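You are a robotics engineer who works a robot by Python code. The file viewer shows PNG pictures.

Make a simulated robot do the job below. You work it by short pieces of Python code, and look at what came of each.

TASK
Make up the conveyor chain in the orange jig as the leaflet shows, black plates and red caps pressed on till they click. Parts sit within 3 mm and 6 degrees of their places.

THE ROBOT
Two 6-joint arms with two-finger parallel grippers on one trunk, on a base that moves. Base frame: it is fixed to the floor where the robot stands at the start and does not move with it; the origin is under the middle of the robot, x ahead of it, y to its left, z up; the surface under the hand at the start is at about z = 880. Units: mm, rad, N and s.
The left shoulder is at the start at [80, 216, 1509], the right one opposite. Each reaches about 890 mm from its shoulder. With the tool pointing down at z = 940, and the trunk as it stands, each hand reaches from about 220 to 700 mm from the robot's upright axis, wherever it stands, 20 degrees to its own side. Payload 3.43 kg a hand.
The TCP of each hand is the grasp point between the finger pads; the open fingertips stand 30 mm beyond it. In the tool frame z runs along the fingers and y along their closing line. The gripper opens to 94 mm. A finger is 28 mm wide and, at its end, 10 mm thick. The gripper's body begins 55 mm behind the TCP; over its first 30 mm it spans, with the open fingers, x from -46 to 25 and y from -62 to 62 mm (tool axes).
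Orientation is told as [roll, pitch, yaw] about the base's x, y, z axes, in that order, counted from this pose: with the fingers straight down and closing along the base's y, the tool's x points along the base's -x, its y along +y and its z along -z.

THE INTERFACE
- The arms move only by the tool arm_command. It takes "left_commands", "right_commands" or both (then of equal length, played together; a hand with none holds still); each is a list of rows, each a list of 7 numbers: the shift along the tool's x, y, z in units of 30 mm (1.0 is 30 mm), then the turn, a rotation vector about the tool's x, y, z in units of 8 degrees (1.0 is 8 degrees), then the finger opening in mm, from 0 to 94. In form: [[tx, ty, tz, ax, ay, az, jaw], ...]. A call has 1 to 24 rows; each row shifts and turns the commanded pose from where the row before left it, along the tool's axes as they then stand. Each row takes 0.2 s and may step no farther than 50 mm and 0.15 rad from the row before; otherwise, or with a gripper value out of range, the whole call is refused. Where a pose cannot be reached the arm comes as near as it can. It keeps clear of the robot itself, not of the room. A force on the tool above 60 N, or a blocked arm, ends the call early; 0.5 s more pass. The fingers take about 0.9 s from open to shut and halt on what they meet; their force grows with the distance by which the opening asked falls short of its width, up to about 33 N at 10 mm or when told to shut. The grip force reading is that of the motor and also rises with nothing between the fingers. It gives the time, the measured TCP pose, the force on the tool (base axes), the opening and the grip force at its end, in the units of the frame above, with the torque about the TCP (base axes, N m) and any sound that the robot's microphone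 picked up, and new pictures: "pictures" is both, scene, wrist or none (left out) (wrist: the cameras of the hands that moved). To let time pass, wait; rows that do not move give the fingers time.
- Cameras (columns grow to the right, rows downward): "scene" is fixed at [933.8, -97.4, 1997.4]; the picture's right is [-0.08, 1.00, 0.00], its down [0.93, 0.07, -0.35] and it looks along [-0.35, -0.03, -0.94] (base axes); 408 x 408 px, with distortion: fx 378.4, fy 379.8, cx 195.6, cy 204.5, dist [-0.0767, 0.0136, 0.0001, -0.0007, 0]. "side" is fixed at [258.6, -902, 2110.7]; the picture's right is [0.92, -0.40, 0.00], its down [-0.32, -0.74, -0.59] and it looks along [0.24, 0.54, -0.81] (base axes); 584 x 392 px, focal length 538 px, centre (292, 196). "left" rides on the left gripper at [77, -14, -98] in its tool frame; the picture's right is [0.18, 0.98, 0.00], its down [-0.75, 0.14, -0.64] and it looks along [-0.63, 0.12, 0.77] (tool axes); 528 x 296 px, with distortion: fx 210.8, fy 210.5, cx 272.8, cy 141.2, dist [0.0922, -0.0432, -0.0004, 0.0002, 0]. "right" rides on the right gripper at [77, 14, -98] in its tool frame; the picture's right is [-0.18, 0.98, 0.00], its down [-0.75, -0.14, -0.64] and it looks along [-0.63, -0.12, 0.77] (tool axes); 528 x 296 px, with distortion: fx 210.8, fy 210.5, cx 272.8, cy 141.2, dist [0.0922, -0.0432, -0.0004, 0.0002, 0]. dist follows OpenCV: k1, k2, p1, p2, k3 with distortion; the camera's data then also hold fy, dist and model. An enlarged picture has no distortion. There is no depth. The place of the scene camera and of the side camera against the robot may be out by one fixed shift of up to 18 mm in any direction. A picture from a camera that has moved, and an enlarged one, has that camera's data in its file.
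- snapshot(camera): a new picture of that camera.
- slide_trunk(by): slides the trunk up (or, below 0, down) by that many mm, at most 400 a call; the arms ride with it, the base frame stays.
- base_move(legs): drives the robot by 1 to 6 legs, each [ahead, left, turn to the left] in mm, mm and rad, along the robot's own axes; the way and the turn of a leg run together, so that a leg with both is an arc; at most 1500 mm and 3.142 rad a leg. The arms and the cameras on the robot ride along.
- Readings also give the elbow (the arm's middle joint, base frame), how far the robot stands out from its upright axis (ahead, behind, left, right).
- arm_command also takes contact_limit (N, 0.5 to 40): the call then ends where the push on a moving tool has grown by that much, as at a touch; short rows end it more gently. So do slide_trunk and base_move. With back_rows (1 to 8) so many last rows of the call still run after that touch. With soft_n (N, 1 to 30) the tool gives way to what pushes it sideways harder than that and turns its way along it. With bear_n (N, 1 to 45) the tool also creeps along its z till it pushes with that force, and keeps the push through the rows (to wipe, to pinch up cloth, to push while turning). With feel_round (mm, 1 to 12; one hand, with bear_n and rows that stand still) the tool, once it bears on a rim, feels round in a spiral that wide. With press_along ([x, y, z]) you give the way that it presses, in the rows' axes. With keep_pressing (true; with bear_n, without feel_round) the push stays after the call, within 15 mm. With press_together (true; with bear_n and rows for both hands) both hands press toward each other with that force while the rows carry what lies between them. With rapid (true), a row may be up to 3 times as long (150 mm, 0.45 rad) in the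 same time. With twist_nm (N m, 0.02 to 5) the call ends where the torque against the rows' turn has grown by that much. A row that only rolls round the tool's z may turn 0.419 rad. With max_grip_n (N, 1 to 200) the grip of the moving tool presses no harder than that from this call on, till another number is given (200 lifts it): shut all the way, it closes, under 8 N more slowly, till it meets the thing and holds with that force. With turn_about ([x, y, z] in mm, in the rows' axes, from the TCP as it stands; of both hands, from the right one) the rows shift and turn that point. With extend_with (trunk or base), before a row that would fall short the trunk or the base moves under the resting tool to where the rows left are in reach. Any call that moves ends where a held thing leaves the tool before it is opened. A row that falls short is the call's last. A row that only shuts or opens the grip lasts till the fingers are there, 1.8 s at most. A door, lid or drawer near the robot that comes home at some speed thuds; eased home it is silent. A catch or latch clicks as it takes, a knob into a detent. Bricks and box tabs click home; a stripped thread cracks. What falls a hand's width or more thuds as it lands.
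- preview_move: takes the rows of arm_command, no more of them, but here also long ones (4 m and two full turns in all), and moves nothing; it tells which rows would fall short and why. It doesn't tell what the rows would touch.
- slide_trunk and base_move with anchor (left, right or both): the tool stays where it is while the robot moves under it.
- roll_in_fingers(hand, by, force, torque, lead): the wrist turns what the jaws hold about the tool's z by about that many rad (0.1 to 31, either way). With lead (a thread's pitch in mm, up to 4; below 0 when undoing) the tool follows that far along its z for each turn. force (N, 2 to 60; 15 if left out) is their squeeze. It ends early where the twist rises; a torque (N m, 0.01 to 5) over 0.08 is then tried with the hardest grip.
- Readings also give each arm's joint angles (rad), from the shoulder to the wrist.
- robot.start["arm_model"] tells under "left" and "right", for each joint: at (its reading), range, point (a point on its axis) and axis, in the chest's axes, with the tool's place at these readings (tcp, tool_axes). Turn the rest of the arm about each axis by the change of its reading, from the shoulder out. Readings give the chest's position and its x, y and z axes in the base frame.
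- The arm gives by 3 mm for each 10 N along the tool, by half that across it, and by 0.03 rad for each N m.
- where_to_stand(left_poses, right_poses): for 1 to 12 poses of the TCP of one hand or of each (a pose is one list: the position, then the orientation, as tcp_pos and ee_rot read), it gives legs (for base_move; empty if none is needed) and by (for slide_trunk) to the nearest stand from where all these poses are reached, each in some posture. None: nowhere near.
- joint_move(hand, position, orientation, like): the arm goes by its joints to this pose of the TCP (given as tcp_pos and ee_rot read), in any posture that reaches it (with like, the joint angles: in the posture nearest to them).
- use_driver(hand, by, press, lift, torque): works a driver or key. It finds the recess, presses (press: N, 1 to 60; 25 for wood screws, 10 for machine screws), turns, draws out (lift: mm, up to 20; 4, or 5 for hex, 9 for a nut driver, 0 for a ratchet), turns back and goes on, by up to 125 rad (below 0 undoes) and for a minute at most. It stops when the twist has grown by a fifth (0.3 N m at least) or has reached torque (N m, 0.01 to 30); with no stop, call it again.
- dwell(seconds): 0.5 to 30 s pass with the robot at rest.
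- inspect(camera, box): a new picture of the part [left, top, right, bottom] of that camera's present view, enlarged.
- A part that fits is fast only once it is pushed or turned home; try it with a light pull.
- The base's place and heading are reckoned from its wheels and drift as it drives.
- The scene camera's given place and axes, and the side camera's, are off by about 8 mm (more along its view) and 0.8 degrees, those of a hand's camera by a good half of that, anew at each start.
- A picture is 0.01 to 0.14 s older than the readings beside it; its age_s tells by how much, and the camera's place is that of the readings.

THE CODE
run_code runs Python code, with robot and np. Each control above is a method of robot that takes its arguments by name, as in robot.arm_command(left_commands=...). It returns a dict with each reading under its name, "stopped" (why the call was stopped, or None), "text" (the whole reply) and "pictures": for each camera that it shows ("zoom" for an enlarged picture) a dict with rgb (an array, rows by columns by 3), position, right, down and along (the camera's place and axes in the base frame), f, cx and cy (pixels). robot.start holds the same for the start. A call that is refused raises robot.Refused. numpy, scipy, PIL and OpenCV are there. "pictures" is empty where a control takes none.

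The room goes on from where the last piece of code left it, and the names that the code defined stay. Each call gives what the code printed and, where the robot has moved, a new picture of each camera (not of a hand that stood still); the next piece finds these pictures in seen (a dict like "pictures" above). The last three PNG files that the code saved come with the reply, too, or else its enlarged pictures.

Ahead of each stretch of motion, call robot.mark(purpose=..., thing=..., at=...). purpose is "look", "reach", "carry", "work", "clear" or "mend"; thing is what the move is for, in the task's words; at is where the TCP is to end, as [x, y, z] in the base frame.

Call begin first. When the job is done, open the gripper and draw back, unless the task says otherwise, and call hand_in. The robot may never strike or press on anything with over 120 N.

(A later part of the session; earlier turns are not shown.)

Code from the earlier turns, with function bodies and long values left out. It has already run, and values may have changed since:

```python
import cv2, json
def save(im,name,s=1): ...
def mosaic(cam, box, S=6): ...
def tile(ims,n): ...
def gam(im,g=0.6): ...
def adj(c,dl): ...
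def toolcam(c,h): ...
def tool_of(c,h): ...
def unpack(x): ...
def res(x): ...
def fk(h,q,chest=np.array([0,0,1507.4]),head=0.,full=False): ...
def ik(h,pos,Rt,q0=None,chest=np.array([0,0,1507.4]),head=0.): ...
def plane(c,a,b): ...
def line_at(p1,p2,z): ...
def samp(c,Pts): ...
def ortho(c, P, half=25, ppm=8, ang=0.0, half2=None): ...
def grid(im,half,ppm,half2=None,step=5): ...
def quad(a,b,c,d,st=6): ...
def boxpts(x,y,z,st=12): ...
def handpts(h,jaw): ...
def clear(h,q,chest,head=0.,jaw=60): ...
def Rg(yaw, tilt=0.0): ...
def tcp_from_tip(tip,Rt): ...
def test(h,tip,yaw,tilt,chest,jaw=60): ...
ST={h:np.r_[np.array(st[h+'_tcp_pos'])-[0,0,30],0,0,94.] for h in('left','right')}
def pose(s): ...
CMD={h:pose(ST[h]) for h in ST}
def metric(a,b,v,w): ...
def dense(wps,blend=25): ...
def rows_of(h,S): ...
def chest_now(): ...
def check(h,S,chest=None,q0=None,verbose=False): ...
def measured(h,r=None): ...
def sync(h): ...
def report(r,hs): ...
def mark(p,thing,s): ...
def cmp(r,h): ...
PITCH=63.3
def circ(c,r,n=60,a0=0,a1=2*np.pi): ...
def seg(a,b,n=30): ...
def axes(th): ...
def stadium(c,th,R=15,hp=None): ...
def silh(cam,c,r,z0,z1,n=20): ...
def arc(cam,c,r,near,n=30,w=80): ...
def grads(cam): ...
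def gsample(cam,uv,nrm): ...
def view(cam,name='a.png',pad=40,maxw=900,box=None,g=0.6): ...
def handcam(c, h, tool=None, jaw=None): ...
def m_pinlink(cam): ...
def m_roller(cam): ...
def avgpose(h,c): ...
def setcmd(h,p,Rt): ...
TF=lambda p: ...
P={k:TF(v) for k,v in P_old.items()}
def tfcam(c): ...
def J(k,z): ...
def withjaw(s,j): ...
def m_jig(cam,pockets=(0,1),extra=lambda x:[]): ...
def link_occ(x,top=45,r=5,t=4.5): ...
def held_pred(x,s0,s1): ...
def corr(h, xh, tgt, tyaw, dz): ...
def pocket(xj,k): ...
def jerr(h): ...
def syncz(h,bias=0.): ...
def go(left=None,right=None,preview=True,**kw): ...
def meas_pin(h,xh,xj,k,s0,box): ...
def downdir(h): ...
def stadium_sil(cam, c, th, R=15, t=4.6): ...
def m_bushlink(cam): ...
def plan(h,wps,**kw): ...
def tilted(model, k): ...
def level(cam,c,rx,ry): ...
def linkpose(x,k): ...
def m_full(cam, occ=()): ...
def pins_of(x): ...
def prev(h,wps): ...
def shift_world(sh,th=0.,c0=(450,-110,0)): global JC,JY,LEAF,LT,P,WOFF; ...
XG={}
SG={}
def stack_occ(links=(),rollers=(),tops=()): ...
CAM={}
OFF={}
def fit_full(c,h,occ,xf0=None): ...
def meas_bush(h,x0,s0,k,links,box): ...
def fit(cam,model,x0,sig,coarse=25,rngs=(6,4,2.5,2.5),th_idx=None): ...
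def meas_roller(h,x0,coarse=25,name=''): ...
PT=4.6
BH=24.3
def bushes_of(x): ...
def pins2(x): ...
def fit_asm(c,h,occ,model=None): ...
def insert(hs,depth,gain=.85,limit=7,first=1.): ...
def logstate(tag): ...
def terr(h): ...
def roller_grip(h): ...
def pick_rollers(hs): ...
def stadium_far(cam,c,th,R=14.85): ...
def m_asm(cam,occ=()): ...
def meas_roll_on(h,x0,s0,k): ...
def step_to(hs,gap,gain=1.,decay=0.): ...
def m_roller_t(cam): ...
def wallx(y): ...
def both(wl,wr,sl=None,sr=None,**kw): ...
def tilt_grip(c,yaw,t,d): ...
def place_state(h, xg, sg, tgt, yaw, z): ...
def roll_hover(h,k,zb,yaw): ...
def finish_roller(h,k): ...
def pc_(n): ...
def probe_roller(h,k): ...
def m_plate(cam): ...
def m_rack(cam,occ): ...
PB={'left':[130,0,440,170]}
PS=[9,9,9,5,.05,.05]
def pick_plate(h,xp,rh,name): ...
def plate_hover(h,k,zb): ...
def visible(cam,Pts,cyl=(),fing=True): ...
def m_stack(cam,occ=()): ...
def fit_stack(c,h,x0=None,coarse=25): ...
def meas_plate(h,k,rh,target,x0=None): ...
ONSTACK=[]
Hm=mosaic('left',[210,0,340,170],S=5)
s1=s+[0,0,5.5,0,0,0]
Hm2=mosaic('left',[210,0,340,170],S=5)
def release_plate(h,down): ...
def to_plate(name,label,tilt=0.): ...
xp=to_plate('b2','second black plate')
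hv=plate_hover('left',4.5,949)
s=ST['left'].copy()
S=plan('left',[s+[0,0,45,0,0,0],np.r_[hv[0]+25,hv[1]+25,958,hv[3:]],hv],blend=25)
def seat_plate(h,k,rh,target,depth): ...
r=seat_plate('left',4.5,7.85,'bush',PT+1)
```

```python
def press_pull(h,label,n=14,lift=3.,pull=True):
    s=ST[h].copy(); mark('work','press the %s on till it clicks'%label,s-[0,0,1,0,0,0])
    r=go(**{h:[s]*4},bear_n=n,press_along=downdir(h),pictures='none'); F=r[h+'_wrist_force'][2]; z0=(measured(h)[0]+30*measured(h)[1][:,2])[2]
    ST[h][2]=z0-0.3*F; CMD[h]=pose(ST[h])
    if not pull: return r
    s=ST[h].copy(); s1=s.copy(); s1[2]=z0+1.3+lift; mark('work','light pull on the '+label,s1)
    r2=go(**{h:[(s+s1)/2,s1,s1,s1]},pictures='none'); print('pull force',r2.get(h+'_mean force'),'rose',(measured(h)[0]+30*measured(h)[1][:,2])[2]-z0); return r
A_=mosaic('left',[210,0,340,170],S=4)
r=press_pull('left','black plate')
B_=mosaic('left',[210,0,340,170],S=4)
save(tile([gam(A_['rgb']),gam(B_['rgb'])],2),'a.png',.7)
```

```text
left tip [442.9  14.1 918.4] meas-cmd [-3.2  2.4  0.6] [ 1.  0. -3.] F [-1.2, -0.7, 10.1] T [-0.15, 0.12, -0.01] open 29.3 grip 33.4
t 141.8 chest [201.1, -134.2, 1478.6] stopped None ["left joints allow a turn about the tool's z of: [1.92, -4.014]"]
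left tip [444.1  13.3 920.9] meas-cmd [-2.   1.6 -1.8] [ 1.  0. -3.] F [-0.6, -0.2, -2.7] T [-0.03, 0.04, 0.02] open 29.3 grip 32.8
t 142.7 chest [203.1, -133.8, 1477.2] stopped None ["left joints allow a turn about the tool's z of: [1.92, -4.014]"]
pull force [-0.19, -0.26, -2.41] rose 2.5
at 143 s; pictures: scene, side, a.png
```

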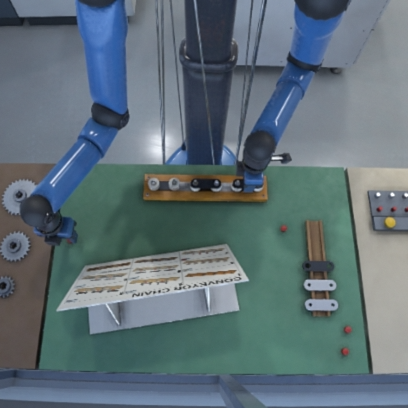

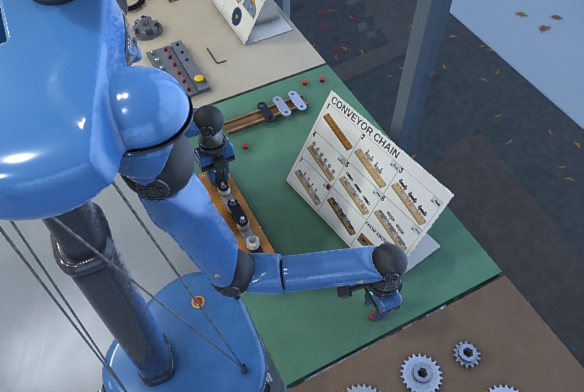

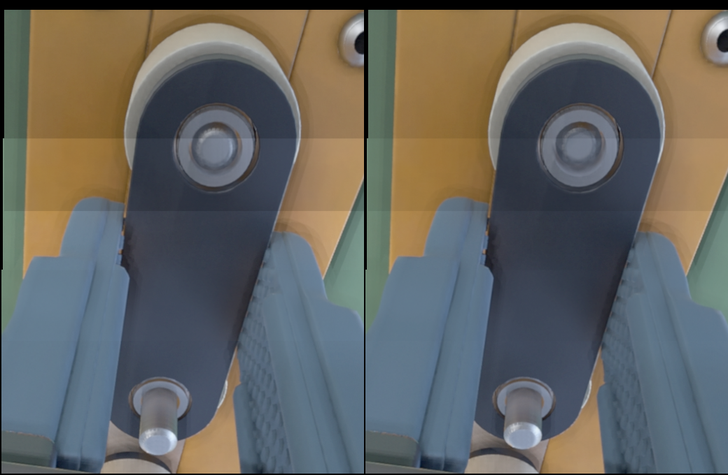

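```python
def pick_plate(h,xp,rh,name):
    x=np.array(xp); x[:3]+=.3*terr(h); t=ST[h][4]
    g=np.r_[x[0],x[1]-3.2*np.tan(np.radians(t)),x[2]-8.3,x[3]-90,t,44]
    S=np.vstack([np.r_[g[:2],ST[h][2]-5,g[3:]],np.linspace(np.r_[g[:2],ST[h][2]-10,g[3:]],g,4)])
    mark('reach',name,g)
    r=go(**{h:S},contact_limit=6,pictures='none'); assert not r['stopped']
    r=go(**{h:[withjaw(g,19),withjaw(g,19)]},pictures='none',quiet=True); assert 26<r[h+'_opening']<32
    c=handcam(mosaic(h,PB[h],S=4),h,CMD[h]); XG[h],i=fit(c,m_plate(c),np.r_[xp[:4],14.93,rh],PS,coarse=16); SG[h]=ST[h].copy(); print('gripped',XG[h],i,XG[h][:3]-ST[h][:3]); CAM[h]=c
release_plate('left',3.4); ONSTACK.append((4.5,PT+BH,7.85))
xp=to_plate('b3','third black plate',10.)
pick_plate('left',xp,7.85,'third black plate')
hv=plate_hover('left',.5,950); hv[0]+=1.5; s=ST['left'].copy()
S=plan('left',[s+[-3,0,45,0,0,0],np.r_[530,20,962,hv[3:]],np.r_[hv[:2],960,hv[3:]],hv],blend=25); check('left',S)
mark('carry','black plate onto the right bush pair',hv)
r=go(left=S,pictures='none')
OFF['left']=meas_plate('left',.5,7.85,'bush')
view(CAM['left'],maxw=800)
```

```text
left tip [444.3  12.8 918.3] meas-cmd [-1.8  1.1 -1. ] [ 1.  0. -3.] F [0.4, 0.2, 0.8] T [0.04, 0.01, 0.0] open 42.5 grip 0.0
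t 143.8 chest [203.2, -133.8, 1477.3] stopped None ["left joints allow a turn about the tool's z of: [1.92, -4.014]"]
left 11 rows {'leaf': (160, 0), 'wall': (226, 10), 'low': (115, 10), 'tip': (34, 10), 'wire': (128, 0), '-err': (0, 10), 'pitch': (7, 6), 'elbow': (24, 1)}
left tip [670.9 229.3 913.5] meas-cmd [-2.   2.3 -1.5] [-1.  3. -2.] F [0.4, 0.6, 0.3] T [0.01, -0.02, -0.02] open 44.6 grip 0.0
t 146.4 chest [203.1, -133.6, 1477.3] stopped None ["left joints allow a turn about the tool's z of: [1.047, -4.887]"]
b3 [674.59 225.5  899.19   3.2   14.94   7.83] {'n': 260, 'inl': 0.83, 'rms': 0.5} [-2.    2.3  -1.54]
left tip [673.  228.  887.8] meas-cmd [-0.9  2.4 -2.7] [ 0.  2. -0.] F [0.4, 0.0, 0.6] T [0.01, 0.01, 0.01] open 44.6 grip 0.0
t 147.8 chest [203.3, -133.7, 1477.3] stopped None ["left joints allow a turn about the tool's z of: [1.047, -4.887]"]
gripped [673.78 226.33 898.2    2.9   14.93   7.86] {'n': 206, 'inl': 0.79, 'rms': 0.56} [-0.21  0.71  7.77]
left 16 rows {'leaf': (110, 7), 'wall': (226, 0), 'low': (107, 0), 'tip': (25, 0), 'wire': (115, 12), '-err': (0, 15), 'pitch': (8, 4), 'elbow': (35, 8)}
left tip [ 459.  -241.8  945.6] meas-cmd [-2.2  0.3 -1.3] [-0. -0. -1.] F [0.0, 0.3, -1.1] T [-0.01, 0.0, -0.02] open 29.4 grip 32.9
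t 152.6 chest [203.3, -133.5, 1477.3] stopped None ["left joints allow a turn about the tool's z of: [2.443, -3.316]"]
held [ 460.94 -241.1   954.83    3.63   14.81    7.96] {'n': 207, 'inl': 0.87, 'rms': 0.51} vs grip [-0.07  0.28  0.23  0.23]
  stack [ 454.19 -114.96  901.11    3.6    -0.32   -1.59   -0.34   -0.18    0.28   -0.     -0.      0.     -0.     -0.      0.      0.34   -0.17   -0.21   -0.
   -0.      0.  ] {'n': 112, 'inl': 0.88, 'rms': 0.34}
  target top - plate bottom [  1.    -0.55 -20.17   0.26] track [-2.19  0.28 -1.27]
at 153 s; pictures: scene, left, side, a.png
```

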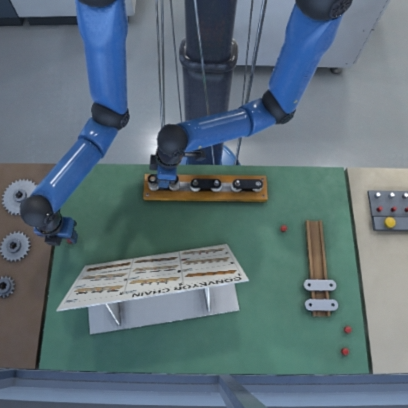

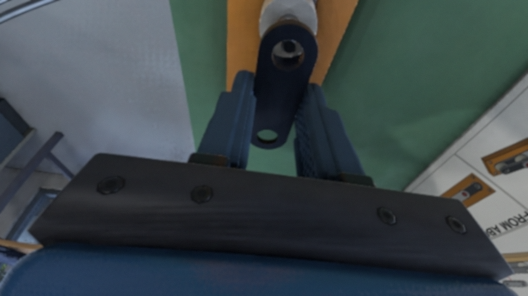

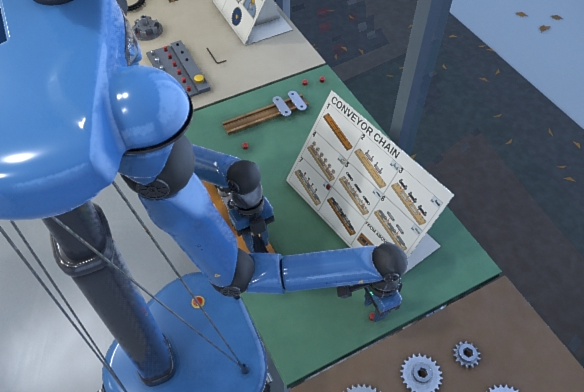

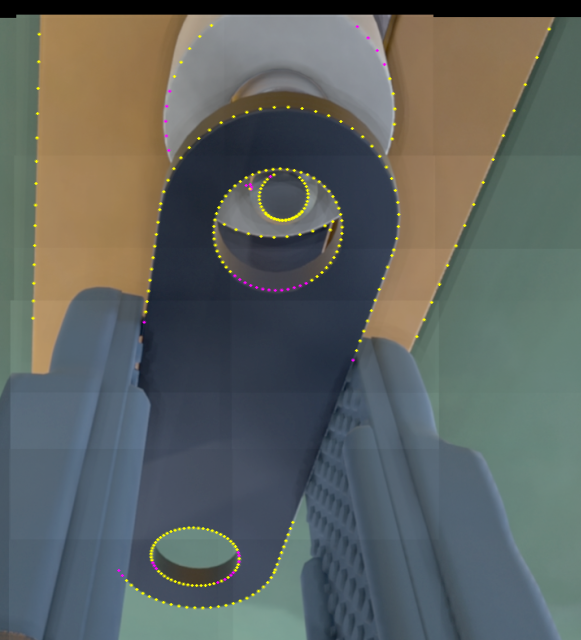

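```python
r=seat_plate('left',.5,7.85,'bush',PT+1)
view(CAM['left'],maxw=700)
```

```text
left tip [ 461.8 -242.3  927. ] meas-cmd [ 0.4  0.2 -2.2] [ 1.  0. -5.] F [-0.2, 0.6, -0.8] T [-0.02, -0.01, 0.0] open 29.4 grip 33.1
t 153.5 chest [203.2, -133.9, 1477.3] stopped None ["left joints allow a turn about the tool's z of: [2.443, -3.491]"]
held [ 461.18 -241.53  937.19    3.86   14.8     7.95] {'n': 207, 'inl': 0.87, 'rms': 0.55} vs grip [-0.06  0.3   0.25  0.21]
  stack [ 451.27 -116.    900.53    3.72    1.54   -1.09    0.07   -0.28    0.09    0.     -0.      0.      0.      0.     -0.     -0.08   -0.09   -0.11   -0.
    0.      0.  ] {'n': 206, 'inl': 0.72, 'rms': 0.54}
  target top - plate bottom [-2.02 -0.8  -3.35 -0.06] track [ 0.4   0.24 -2.21]
left tip [ 460.  -241.8  926.3] meas-cmd [ 0.4  1.5 -1.2] [ 1.  0. -4.] F [-0.4, 0.3, -2.0] T [0.02, -0.04, 0.03] open 29.4 grip 32.5
t 154.0 chest [203.2, -133.8, 1477.3] stopped None ["left joints allow a turn about the tool's z of: [2.443, -3.491]"]
held [ 459.37 -242.22  935.46    3.87   14.8     7.95] {'n': 207, 'inl': 0.86, 'rms': 0.53} vs grip [-0.05  0.33  0.28  0.27]
  stack [ 451.31 -116.53  900.19    3.71    1.39   -1.39    0.04   -0.33    0.18    0.     -0.      0.      0.     -0.      0.     -0.07   -0.08   -0.1     0.
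    0.     -0.  ] {'n': 217, 'inl': 0.61, 'rms': 0.53}
  target top - plate bottom [-0.25 -0.68 -1.94  0.02] track [ 0.41  1.45 -1.16]
left tip [ 457.3 -243.4  919.3] meas-cmd [-2.2  0.5 -0.6] [-0. -2. -0.] F [2.6, -0.9, -2.2] T [0.0, -0.02, 0.11] open 29.4 grip 33.1
t 155.8 chest [201.8, -133.8, 1477.8] stopped stopped in row 5 (left hand): the force on the tool changed by as much as was asked; the commanded pose now lies on the row's line, as far along as the tool got ["left joints allow a turn about the tool's z of: [2.443, -3.316]", 'heard: snap', "stopped in row 5 (left hand): the force on the tool changed by as much as was asked; the commanded pose now lies on the row's line, as far along as the tool got"]
below target top: {'left': np.float64(6.2)}
held [ 459.19 -243.01  926.96    3.86   14.83    7.91] {'n': 205, 'inl': 0.71, 'rms': 0.48} vs grip [-0.01  0.14 -0.07  0.24]
  stack [ 452.08 -116.83  898.49    3.5     0.57   -0.87    0.07   -0.12   -0.31   -0.     -0.      0.      0.      0.      0.     -0.14   -0.11   -0.14    0.
   -0.     -0.  ] {'n': 279, 'inl': 0.66, 'rms': 0.46}
  target top - plate bottom [ 0.47 -0.13  4.97 -0.67] track [-2.16  0.46 -0.  ]
at 156 s; pictures: scene, left, side, a.png
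```

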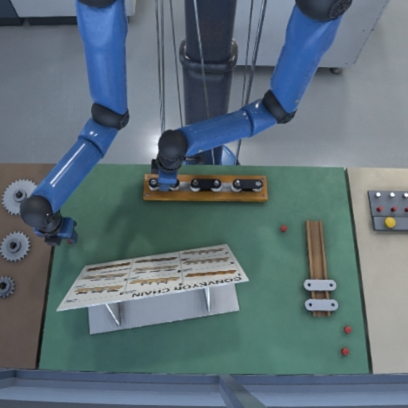

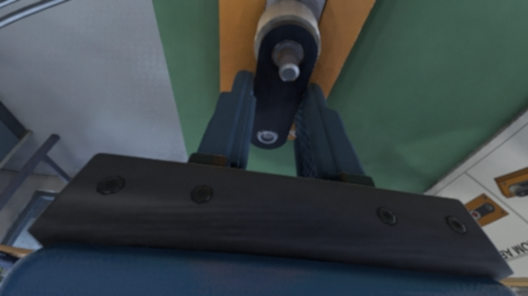

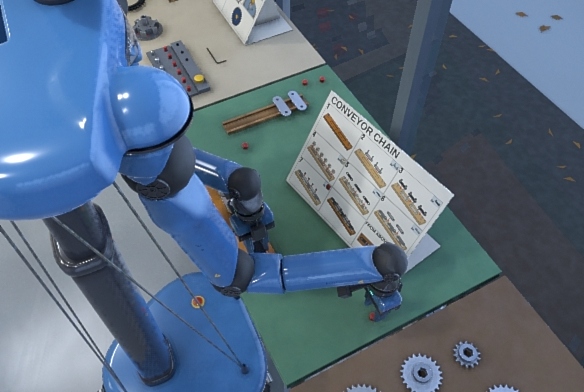

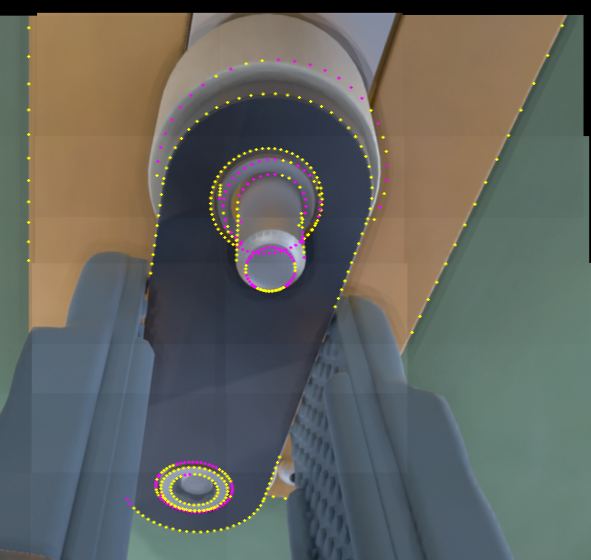

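```python
ST['left'][0]+=0.6
A_=mosaic('left',[210,0,340,170],S=4)
r=press_pull('left','black plate')
B_=mosaic('left',[210,0,340,170],S=4)
save(tile([gam(A_['rgb']),gam(B_['rgb'])],2),'a.png',.7)
```

```text
left tip [ 457.4 -243.4  919.2] meas-cmd [-2.7  0.6 -0.1] [-4. -0. -2.] F [2.5, 1.8, 13.3] T [0.05, 0.14, 0.08] open 29.4 grip 33.5
t 156.8 chest [202.3, -133.8, 1478.3] stopped None ["left joints allow a turn about the tool's z of: [2.443, -3.491]"]
left tip [ 460.2 -242.2  922.1] meas-cmd [ 0.2  1.8 -1.4] [-3. -0. -4.] F [0.4, -1.9, -2.4] T [-0.03, -0.02, 0.04] open 29.4 grip 33.0
t 157.7 chest [203.8, -134.7, 1478.0] stopped None ["left joints allow a turn about the tool's z of: [2.443, -3.491]"]
pull force [1.15, -2.11, -3.31] rose 2.8946733920109864
at 158 s; pictures: scene, side, a.png
```

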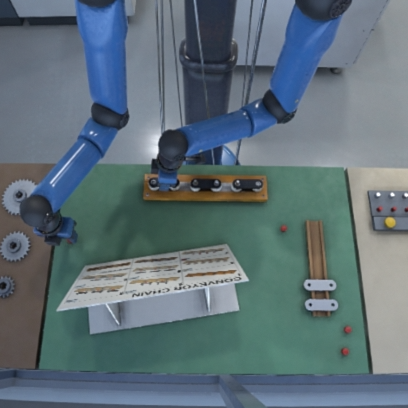

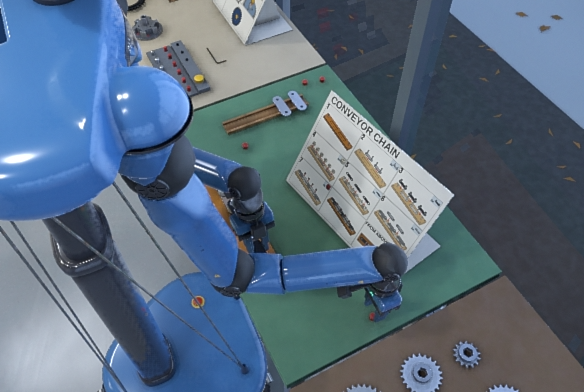

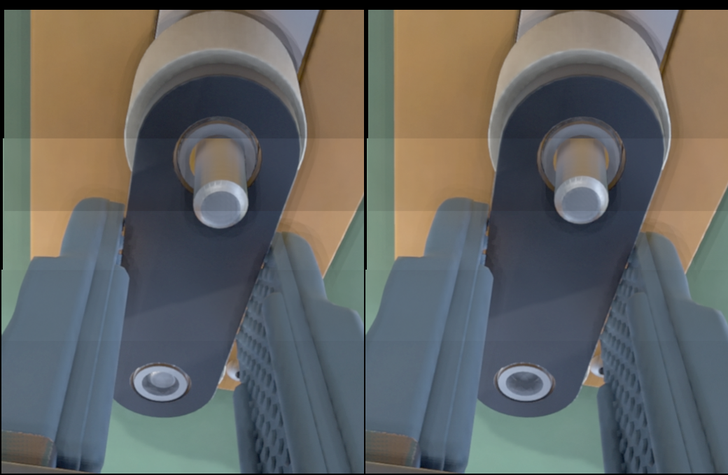

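```python
def m_stack(cam,occ=()):
    base=m_asm(cam,occ); masks={}
    def m(x):
        y=np.array(x); y[4:6]=0; cv,cyl=base(y); c=np.array(x[:3]); u,v=axes(x[3])
        for p in pins2(x): cv=cv+[circ(p+[0,0,44],3.2,40)]
        bs,lk=bushes_of(x)
        for j,l in enumerate(lk): cv=cv+stadium(l[:3]+[0,0,BH+.1],l[3],14.85)
        for k,p in enumerate(bs):
            cv=cv+[circ(p+[x[21+2*k],x[22+2*k],18.6],16.9,30),circ(p+[0,0,BH+.1],7.85,40)]
        cyl=[(a,b,16.2 if abs(r-18.2)<.01 else r,z0,z1-1 if abs(r-18.2)<.01 else z1) for a,b,r,z0,z1 in cyl]
        return cv,cyl
    return tilted(m,4)
release_plate('left',3.8); ONSTACK.append((.5,PT+BH,7.85))
ONSTACK=[(j,z-1.2,r_+.8) for j,z,r_ in ONSTACK]
xp=to_plate('g1','first grey plate',0.)
pick_plate('left',xp,4.9,'first grey plate')
hv=plate_hover('left',1.5,950); hv[0]+=1.5; hv[1]-=.5; s=ST['left'].copy()
S=plan('left',[s+[-3,0,45,0,0,0],np.r_[560,60,962,hv[3:]],np.r_[hv[:2],959,hv[3:]],hv],blend=25); check('left',S)
mark('carry','grey plate onto the right pin pair',hv)
r=go(left=S,pictures='none')
OFF['left']=meas_plate('left',1.5,4.9,'pin')
view(CAM['left'],maxw=850)
```

```text
left tip [ 458.4 -240.2  917.9] meas-cmd [-1.6  3.7 -1.7] [ 1.  3. -1.] F [0.1, -0.2, -0.7] T [0.0, 0.01, -0.04] open 42.2 grip 0.1
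t 158.8 chest [203.8, -134.5, 1478.0] stopped None ["left joints allow a turn about the tool's z of: [2.443, -3.491]"]
left 16 rows {'leaf': (63, 7), 'wall': (171, 15), 'low': (121, 15), 'tip': (36, 15), 'wire': (114, 2), '-err': (0, 15), 'pitch': (11, 9), 'elbow': (42, 5)}
left tip [727.  231.5 913. ] meas-cmd [-0.7  1.4 -2. ] [-3.  5. -1.] F [-0.5, 0.6, -0.6] T [-0.02, 0.01, 0.0] open 44.5 grip 0.1
t 162.4 chest [202.8, -133.6, 1477.9] stopped None ["left joints allow a turn about the tool's z of: [1.047, -4.712]"]
g1 [728.78 229.39 899.38   3.01  14.96   4.86] {'n': 260, 'inl': 0.93, 'rms': 0.37} [-0.71  1.45 -2.  ]
left tip [725.9 231.6 889.6] meas-cmd [-2.6  1.8 -0.9] [-1.  3. -3.] F [-0.2, 0.4, 0.1] T [0.01, 0.03, 0.02] open 44.5 grip 0.1
t 163.8 chest [203.1, -133.6, 1477.9] stopped None ["left joints allow a turn about the tool's z of: [1.047, -4.712]"]
gripped [728.55 229.01 898.25   2.91  14.97   4.89] {'n': 205, 'inl': 0.87, 'rms': 0.38} [-0.01 -0.81  7.77]
left 15 rows {'leaf': (97, 7), 'wall': (171, 0), 'low': (113, 0), 'tip': (28, 0), 'wire': (99, 14), '-err': (0, 14), 'pitch': (6, 7), 'elbow': (40, 9)}
left tip [ 453.8 -175.6  948.6] meas-cmd [-3.4  2.3  1.8] [-0.  5. -3.] F [0.4, 0.1, -1.2] T [0.0, 0.04, 0.0] open 29.5 grip 33.2
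t 168.1 chest [203.0, -133.7, 1477.9] stopped None ["left joints allow a turn about the tool's z of: [2.443, -3.491]"]
held [ 457.23 -178.77  954.57    3.43   15.      4.93] {'n': 205, 'inl': 0.84, 'rms': 0.53} vs grip [-0.02 -0.08 -0.03  0.03]
  stack [ 454.97 -118.51  898.5     3.2    -1.2     0.38   -0.     -0.1    -0.01   -0.16    0.06    0.08    0.      0.     -0.      0.16    0.07   -0.15    0.
    0.      0.  ] {'n': 139, 'inl': 0.85, 'rms': 0.42}
  target top - plate bottom [ 1.35 -2.72 -7.2  -0.37] track [-3.36  2.28  1.77]
at 168 s; pictures: scene, left, side, a.png
```

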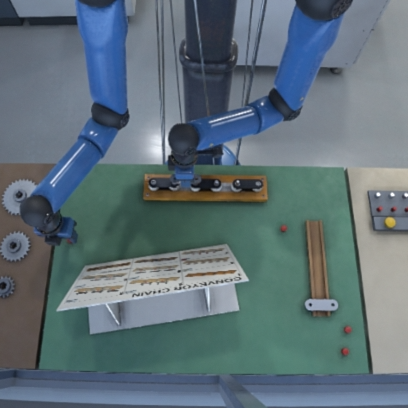

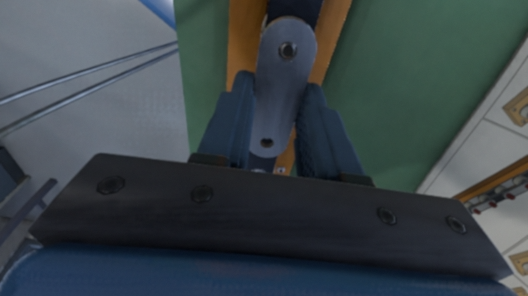

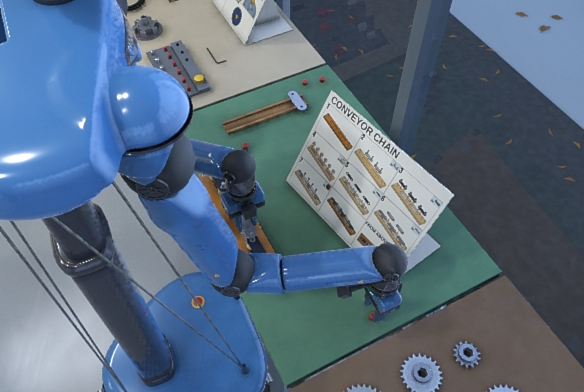

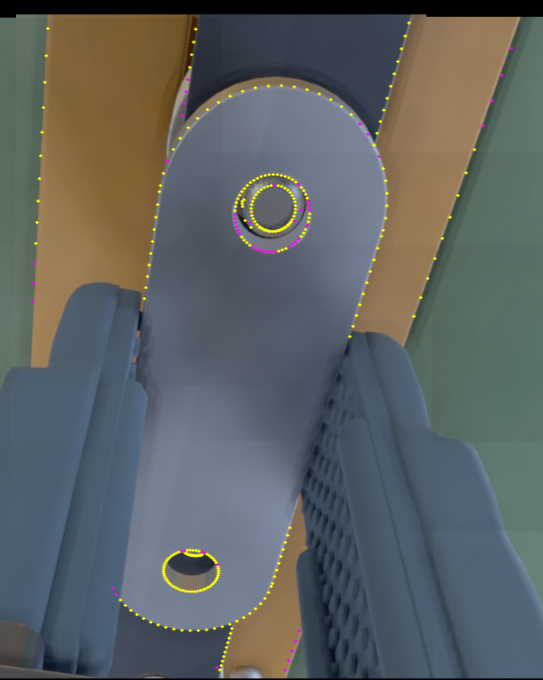

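```python
def seat_grey(h,k):
    S0=step_to([h],2.5,decay=.3); OFF[h]=meas_plate(h,k,4.9,'pin')
    if np.abs(OFF[h][:2]).max()>1.3:
        S0=step_to([h],1.6,gain=.9); OFF[h]=meas_plate(h,k,4.9,'pin')
    assert np.abs(OFF[h][:2]).max()<1.3 and abs(OFF[h][3])<1.2
    return insert([h],44.2-PT-BH+1.0,gain=.9,limit=7,first=.8)
r=seat_grey('left',1.5)
save(gam(mosaic('left',[210,0,340,170],S=3.5)['rgb']),'a.png')
```

```text
left tip [ 455.4 -177.3  943. ] meas-cmd [-2.1  2.6  0.9] [-0.  5.  3.] F [0.3, -0.7, -1.6] T [0.0, 0.0, 0.02] open 29.5 grip 33.5
t 168.9 chest [203.0, -133.8, 1477.9] stopped None ["left joints allow a turn about the tool's z of: [2.443, -3.491]"]
held [ 457.57 -180.81  949.89    3.06   14.99    4.93] {'n': 205, 'inl': 0.82, 'rms': 0.52} vs grip [-0.02 -0.08 -0.01  0.03]
  stack [ 454.35 -120.11  898.61    2.94   -0.04   -0.47    0.     -0.15   -0.02   -0.03    0.18    0.14   -0.      0.     -0.      0.03   -0.12    0.06    0.
    0.      0.  ] {'n': 142, 'inl': 0.55, 'rms': 0.57}
  target top - plate bottom [-0.12 -2.5  -2.48 -0.06] track [-2.1   2.61  0.87]
left tip [ 455.  -178.6  941.6] meas-cmd [-2.3  3.5  0.4] [2. 5. 4.] F [0.2, -0.6, -0.9] T [-0.03, 0.03, 0.0] open 29.5 grip 33.1
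t 169.5 chest [203.0, -133.9, 1477.9] stopped None ["left joints allow a turn about the tool's z of: [2.443, -3.491]"]
held [ 457.47 -183.05  948.99    2.97   14.99    4.93] {'n': 205, 'inl': 0.83, 'rms': 0.49} vs grip [-0.01 -0.07 -0.03 -0.  ]
  stack [ 454.25 -118.81  897.86    2.7     0.52    0.81    0.      0.03    0.06    0.04    0.07    0.15   -0.     -0.      0.     -0.04    0.09   -0.24    0.
    0.     -0.  ] {'n': 118, 'inl': 0.64, 'rms': 0.51}
  target top - plate bottom [-0.11  0.95 -2.37 -0.5 ] track [-2.29  3.47  0.35]
left tip [ 455.9 -178.7  938.4] meas-cmd [-1.4  2.6 15.8] [-0.  4.  2.] F [-0.3, 1.8, 0.1] T [-0.04, -0.02, 0.01] open 29.5 grip 32.7
t 171.0 chest [202.7, -133.4, 1477.9] stopped stopped in row 5 (left hand): the force on the tool changed by as much as was asked; the commanded pose now lies on the row's line, as far along as the tool got ["left joints allow a turn about the tool's z of: [2.443, -3.491]", "stopped in row 5 (left hand): the force on the tool changed by as much as was asked; the commanded pose now lies on the row's line, as far along as the tool got"]
below target top: {'left': np.float64(0.5)}
at 171 s; pictures: scene, left, side, a.png
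```

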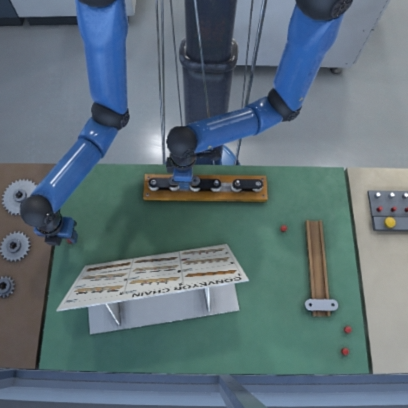

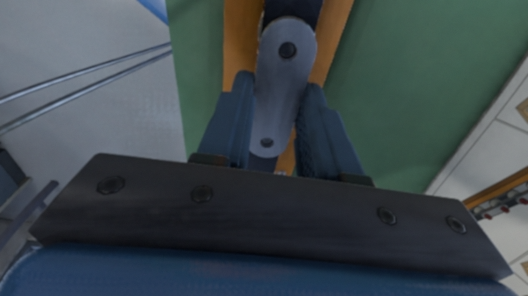

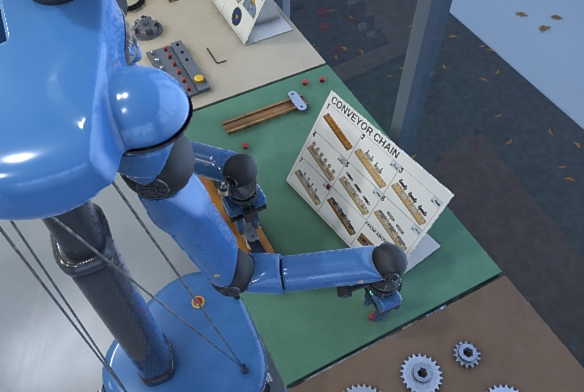

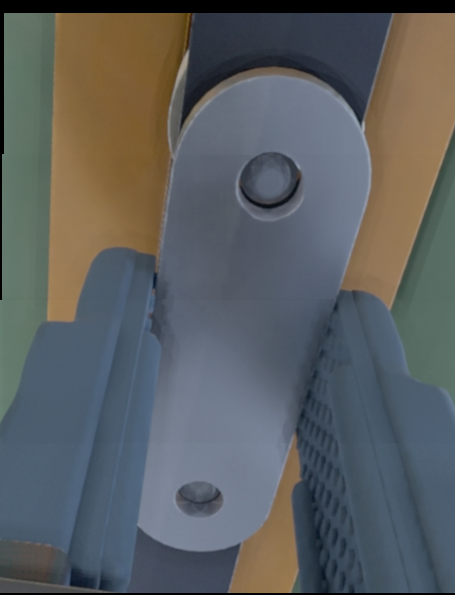

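```python
h='left'
def holes_view(h,zrel=-PT):
    c=handcam(mosaic(h,[230,20,320,165],S=6),h,CMD[h]); y,d=held_pred(XG[h],SG[h],ST[h]); y[3]+=d; u,v=axes(y[3]); ims=[]
    for s in(1,-1):
        im=gam(ortho(c,y[:3]+s*u*PITCH/2+[0,0,zrel],8,30,np.radians(y[3])),.5)
        for r_,col in((4.9,(255,255,0)),(3.2,(255,0,255))):
            for a in np.linspace(0,2*np.pi,24,endpoint=False): cv2.circle(im,(int(240+r_*30*np.cos(a)),int(240+r_*30*np.sin(a))),1,col,-1)
        ims.append(grid(im,8,30,step=2))
    save(tile(ims,2),'a.png')
holes_view('left')
```

```text
at 171 s; pictures: a.png
```

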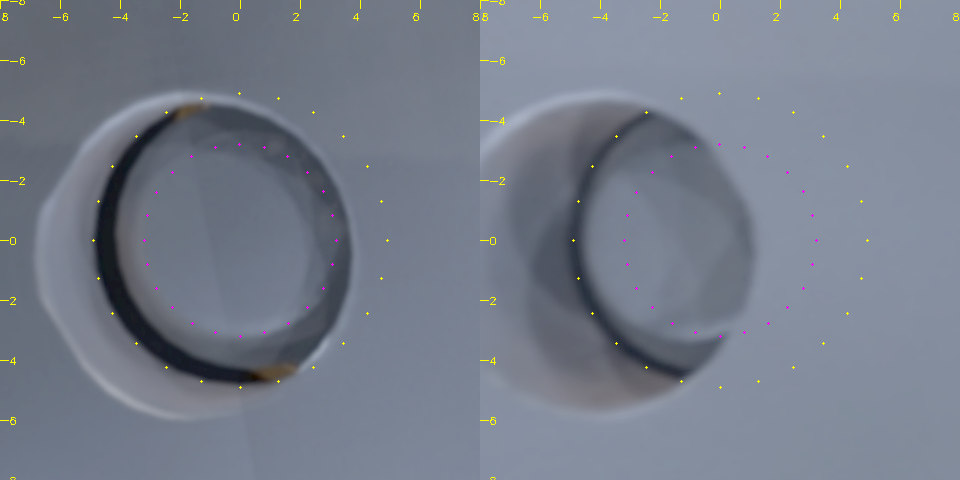

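```python
s1=ST[h]+[0,.35,-.5,0,0,0]; s2=s1-[0,0,14.8,0,0,0]
r=go(left=np.vstack([s1,s1-[0,0,1.5,0,0,0],np.linspace(s1-[0,0,3.5,0,0,0],s2,4)]),contact_limit=8,pictures='none')
if r['stopped']: syncz(h)
print(ST[h][2]-s2[2])
save(gam(mosaic('left',[210,0,340,170],S=3.5)['rgb']),'a.png')
```

```text
left tip [ 455.2 -178.8  925. ] meas-cmd [-2.1  2.2  1.9] [-0.  4.  2.] F [-0.9, 2.4, 1.7] T [0.0, 0.01, 0.02] open 29.5 grip 33.1
t 172.9 chest [202.4, -131.7, 1479.8] stopped stopped in row 6 (left hand): the force on the tool changed by as much as was asked; the commanded pose now lies on the row's line, as far along as the tool got ["left joints allow a turn about the tool's z of: [2.443, -3.491]", "stopped in row 6 (left hand): the force on the tool changed by as much as was asked; the commanded pose now lies on the row's line, as far along as the tool got"]
1.8999999999999773
at 173 s; pictures: scene, left, side, a.png
```

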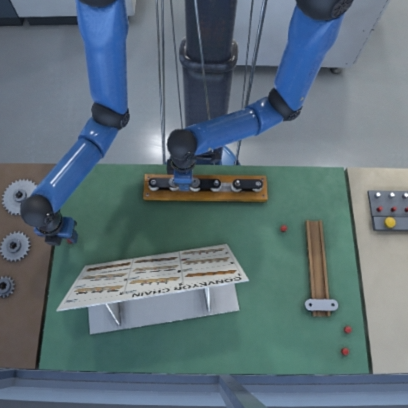

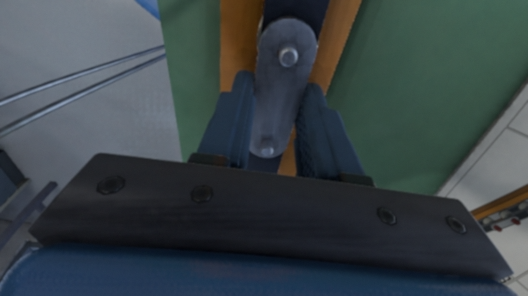

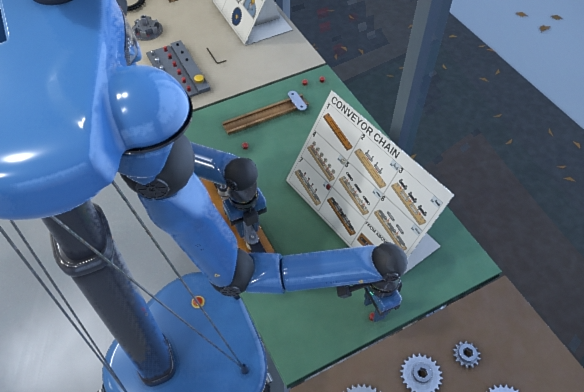

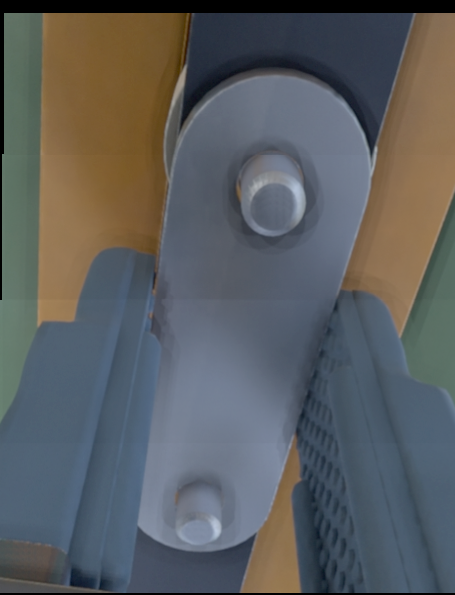

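```python
s=withjaw(ST['left'],42); mark('clear','let go of the grey plate',s); go(left=[s],pictures='none',quiet=True)
ONSTACK.append((1.5,2*PT+BH,4.9))
xp=to_plate('g2','second grey plate',0.)
pick_plate('left',xp,4.9,'second grey plate')
hv=plate_hover('left',3.5,950); hv[0]+=2.; hv[1]-=1.5; s=ST['left'].copy()
S=plan('left',[s+[-3,0,45,0,0,0],np.r_[560,90,962,hv[3:]],np.r_[hv[:2],959,hv[3:]],hv],blend=25); check('left',S)
mark('carry','grey plate onto the left pin pair',hv)
r=go(left=S,pictures='none')
OFF['left']=meas_plate('left',3.5,4.9,'pin')
view(CAM['left'],maxw=850)
```

```text
left 16 rows {'leaf': (68, 7), 'wall': (116, 15), 'low': (121, 15), 'tip': (36, 15), 'wire': (100, 0), '-err': (0, 15), 'pitch': (8, 1), 'elbow': (39, 4)}
left tip [781.2 230.7 914.9] meas-cmd [-1.  -2.5 -0.1] [ 2.  6. -2.] F [0.6, -0.2, -0.8] T [0.0, 0.03, 0.04] open 44.4 grip 0.0
t 177.1 chest [202.1, -134.0, 1477.9] stopped None ["left joints allow a turn about the tool's z of: [1.047, -4.712]"]
g2 [784.83 235.33 897.68   3.02  14.94   4.87] {'n': 260, 'inl': 0.94, 'rms': 0.38} [-1.02 -2.51 -0.1 ]
left tip [783.8 236.  890.1] meas-cmd [-0.5  1.4  0.8] [-0.  7. -5.] F [1.1, 0.0, 0.0] T [0.03, -0.01, 0.02] open 44.4 grip 0.1
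t 178.7 chest [202.4, -133.8, 1478.0] stopped None ["left joints allow a turn about the tool's z of: [1.047, -4.712]"]
gripped [784.49 233.05 896.95   3.05  14.94   4.88] {'n': 206, 'inl': 0.93, 'rms': 0.43} [-0.03 -1.53  7.6 ]
left 14 rows {'leaf': (111, 5), 'wall': (115, 0), 'low': (111, 0), 'tip': (26, 0), 'wire': (96, 13), '-err': (0, 13), 'pitch': (6, 7), 'elbow': (30, 11)}
left tip [449.2 -47.1 946.3] meas-cmd [-0.9  4.6 -0.7] [ 2.  5. -1.] F [-0.4, 0.7, -2.0] T [0.0, 0.0, 0.0] open 29.7 grip 32.5
t 182.8 chest [202.3, -133.8, 1478.0] stopped None ["left joints allow a turn about the tool's z of: [2.094, -3.84]"]
held [450.29 -53.45 954.4    3.47  14.96   4.92] {'n': 206, 'inl': 0.77, 'rms': 0.42} vs grip [ 0.05 -0.14 -0.2   0.07]
  stack [ 453.22 -119.69  898.23    3.63   -0.12    0.91    0.      0.     -0.      0.      0.      0.01    0.06   -0.17    0.04   -0.     -0.      0.     -0.06
    0.29   -0.23] {'n': 127, 'inl': 0.76, 'rms': 0.37}
  target top - plate bottom [-0.76 -3.1  -7.38 -0.06] track [-0.86  4.58 -0.7 ]
at 183 s; pictures: scene, left, side, a.png
```

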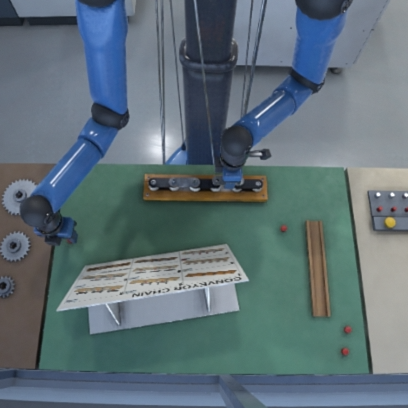

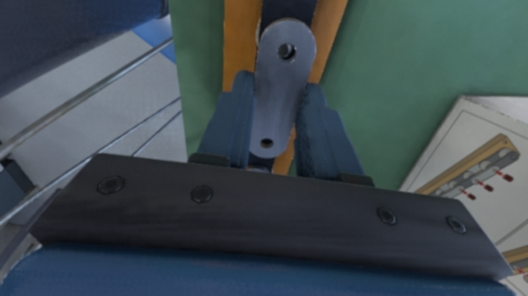

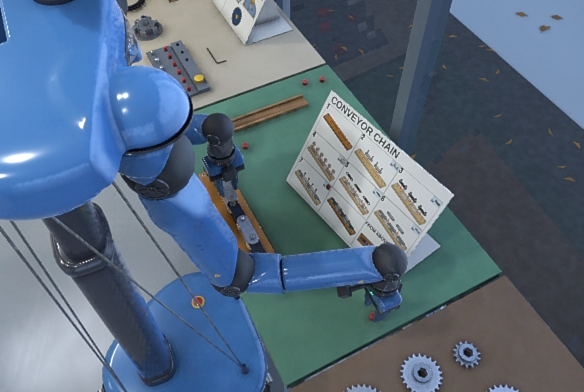

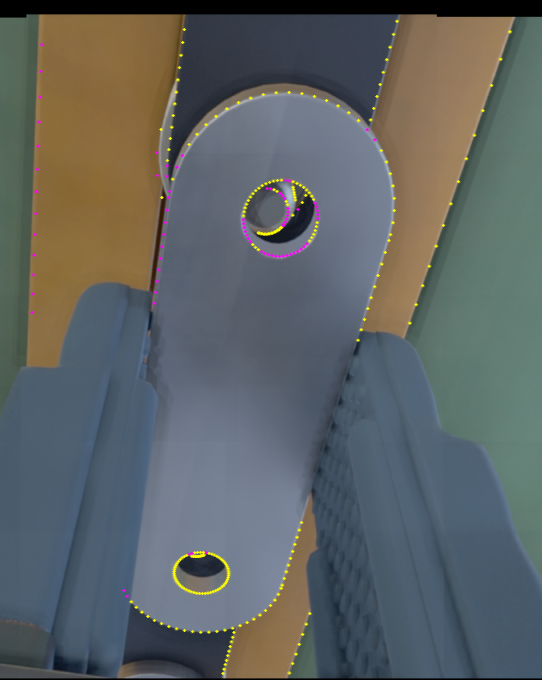

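```python
S0=step_to(['left'],2.8,decay=.2); OFF['left']=meas_plate('left',3.5,4.9,'pin')
holes_view('left',-PT-2.0)
```

```text
left tip [448.  -51.6 942.8] meas-cmd [-1.2  2.4  0.4] [1. 3. 0.] F [-0.3, 0.2, -0.3] T [0.0, 0.01, 0.0] open 29.7 grip 33.4
t 183.7 chest [202.0, -133.7, 1478.0] stopped None ["left joints allow a turn about the tool's z of: [2.094, -3.84]"]
held [449.36 -55.62 949.84   3.4   14.96   4.9 ] {'n': 206, 'inl': 0.84, 'rms': 0.42} vs grip [ 0.05 -0.12 -0.19  0.06]
  stack [ 453.97 -118.13  897.39    3.53    0.56    0.05   -0.     -0.     -0.      0.      0.05    0.04    0.     -0.09   -0.04    0.      0.      0.     -0.
    0.04   -0.14] {'n': 126, 'inl': 0.67, 'rms': 0.36}
  target top - plate bottom [ 0.75  0.64 -3.61 -0.01] track [-1.24  2.37  0.38]
at 184 s; pictures: scene, left, side, a.png
```

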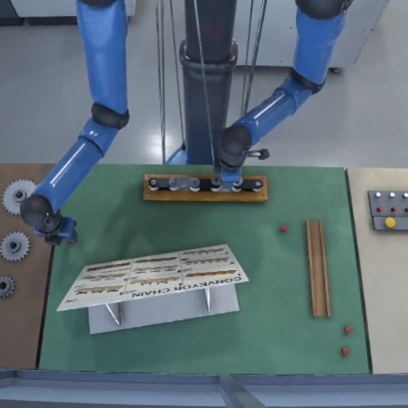

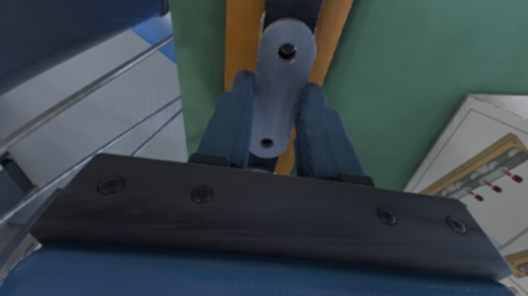

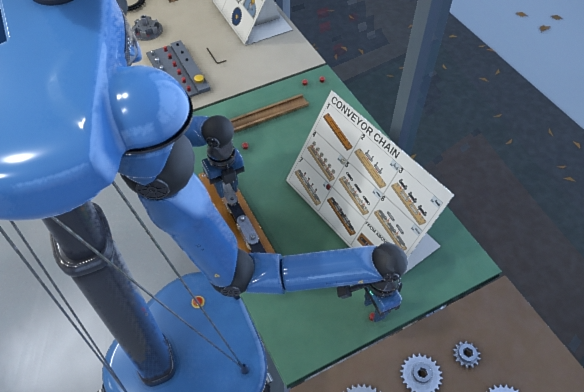

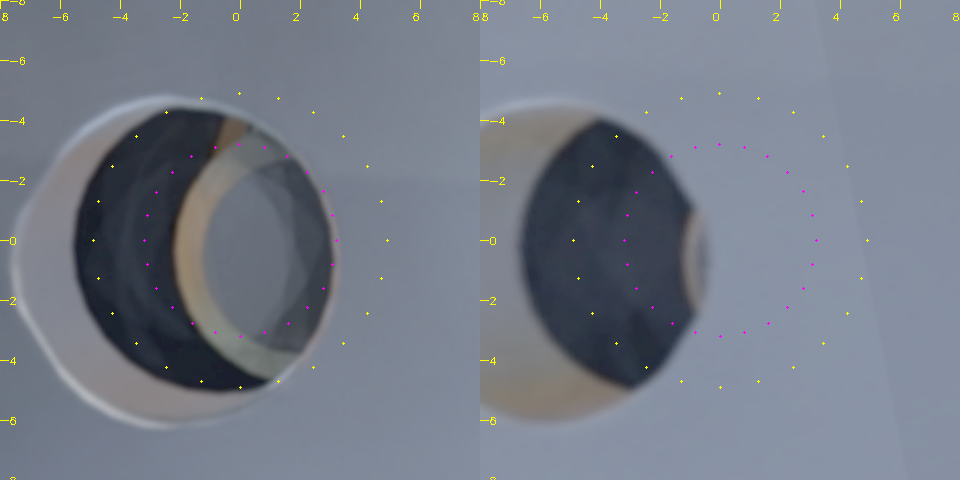

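```python
OFF['left']=np.array([.6,1.7,-2.9,0.])
r=insert(['left'],44.2-PT-BH+0.3,gain=.95,limit=9,first=.8)
save(gam(mosaic('left',[210,0,340,170],S=3.5)['rgb']),'a.png')
```

```text
left tip [447.5 -50.  925.5] meas-cmd [-2.2  2.4  1.6] [1. 5. 0.] F [0.5, 0.6, -0.8] T [0.01, -0.05, -0.02] open 29.7 grip 33.3
t 185.6 chest [202.4, -133.8, 1478.0] stopped None ["left joints allow a turn about the tool's z of: [2.094, -3.84]"]
below target top: {'left': np.float64(15.6)}
at 186 s; pictures: scene, left, side, a.png
```

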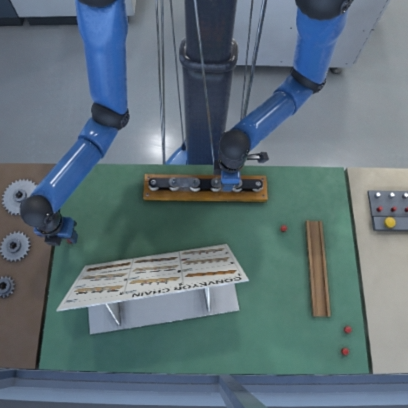

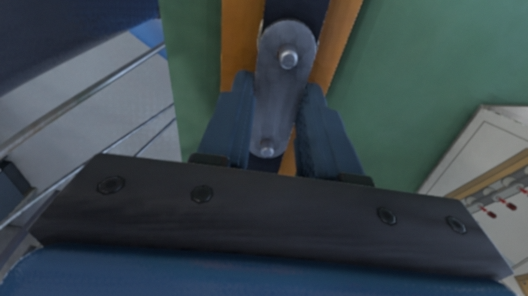

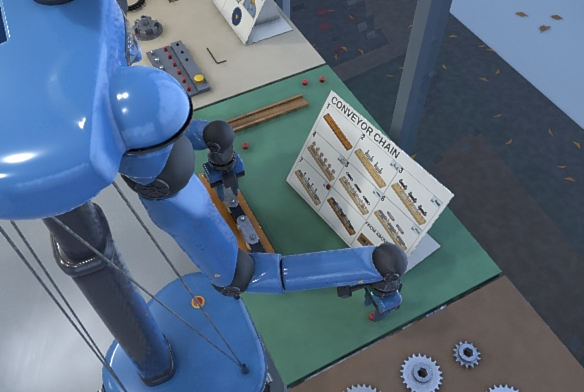

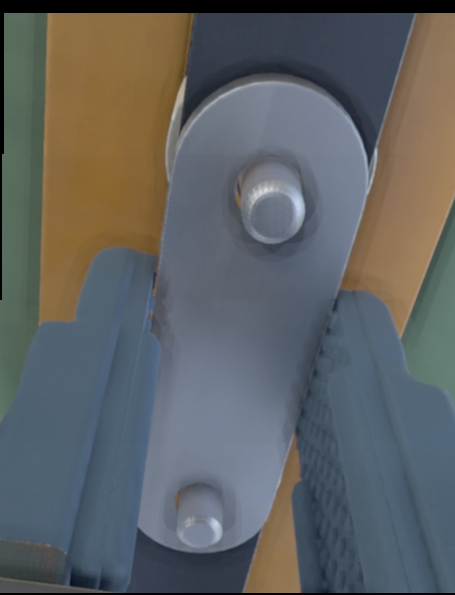

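```python
s=ST['left']-[0,0,1.0,0,0,0]; mark('clear','let go of the grey plate',s); go(left=[s,withjaw(s,42)],pictures='none')
ONSTACK.append((3.5,2*PT+BH,4.9))
hl=np.r_[P['capB'][:2]+[1,1],912,-20,0,34]; s=ST['left'].copy()
S=plan('left',[np.r_[s[:2],956,s[3:]],np.r_[505,35,956,-55,0,34],np.r_[hl[0]-5,hl[1]-8,935,hl[3:]],hl],blend=16); check('left',S)
mark('reach','red cap',hl); go(left=S,pictures='none')
def m_cap(cam):
    def m(x):
        c=np.array(x[:3]); R_,H_=x[3],x[4]
        return [arc(cam,c+[0,0,H_-1.],R_,False,36,75),arc(cam,c,R_,True,36,75)]+silh(cam,c,R_,c[2]+.5,c[2]+H_-1.5,12),[]
    return m
ims=[]; XC={}
for h,nm in(('left','capB'),('right','capA')):
    c=handcam(mosaic(h,[225,40,325,125],S=6),h,CMD[h]); e_=terr(h)
    XC[h],i=fit(c,m_cap(c),[*(P[nm][:2]-e_[:2]),880.2-e_[2],8.3,13],[9,9,.01,1,3],coarse=40,rngs=(12,8,5,3)); print(h,XC[h],i,P[nm],e_); ims.append(view(c,None,maxw=550,pad=40))
save(tile(ims,2),'a.png')
```

```text
left tip [449.3 -50.7 924. ] meas-cmd [-0.4  1.7  1.1] [1. 5. 0.] F [-0.3, 0.3, -0.3] T [-0.01, 0.0, 0.01] open 42.6 grip 0.1
t 186.3 chest [202.4, -134.0, 1478.0] stopped None ["left joints allow a turn about the tool's z of: [2.094, -3.84]"]
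left 12 rows {'leaf': (131, 8), 'wall': (337, 11), 'low': (118, 11), 'tip': (33, 11), 'wire': (94, 0), '-err': (0, 11), 'pitch': (11, 4), 'elbow': (30, 1)}
left tip [563.5 131.8 911.3] meas-cmd [-1.3  3.2 -0.7] [-1.  6. -1.] F [-0.1, 0.4, 0.2] T [0.0, 0.01, -0.03] open 34.5 grip 0.1
t 189.1 chest [202.2, -133.7, 1478.0] stopped None ["left joints allow a turn about the tool's z of: [2.443, -3.491]"]
left [564.41 126.48 880.9    8.41  12.65] {'n': 96, 'inl': 1.0, 'rms': 0.26} [563.98 127.61 891.78] [-1.28  3.19 -0.7 ]
right [ 646.97 -507.97  881.      8.52   12.69] {'n': 96, 'inl': 1.0, 'rms': 0.28} [ 649.34 -505.02  891.78] [ 1.36  1.42 -0.8 ]
at 189 s; pictures: scene, left, side, a.png
```

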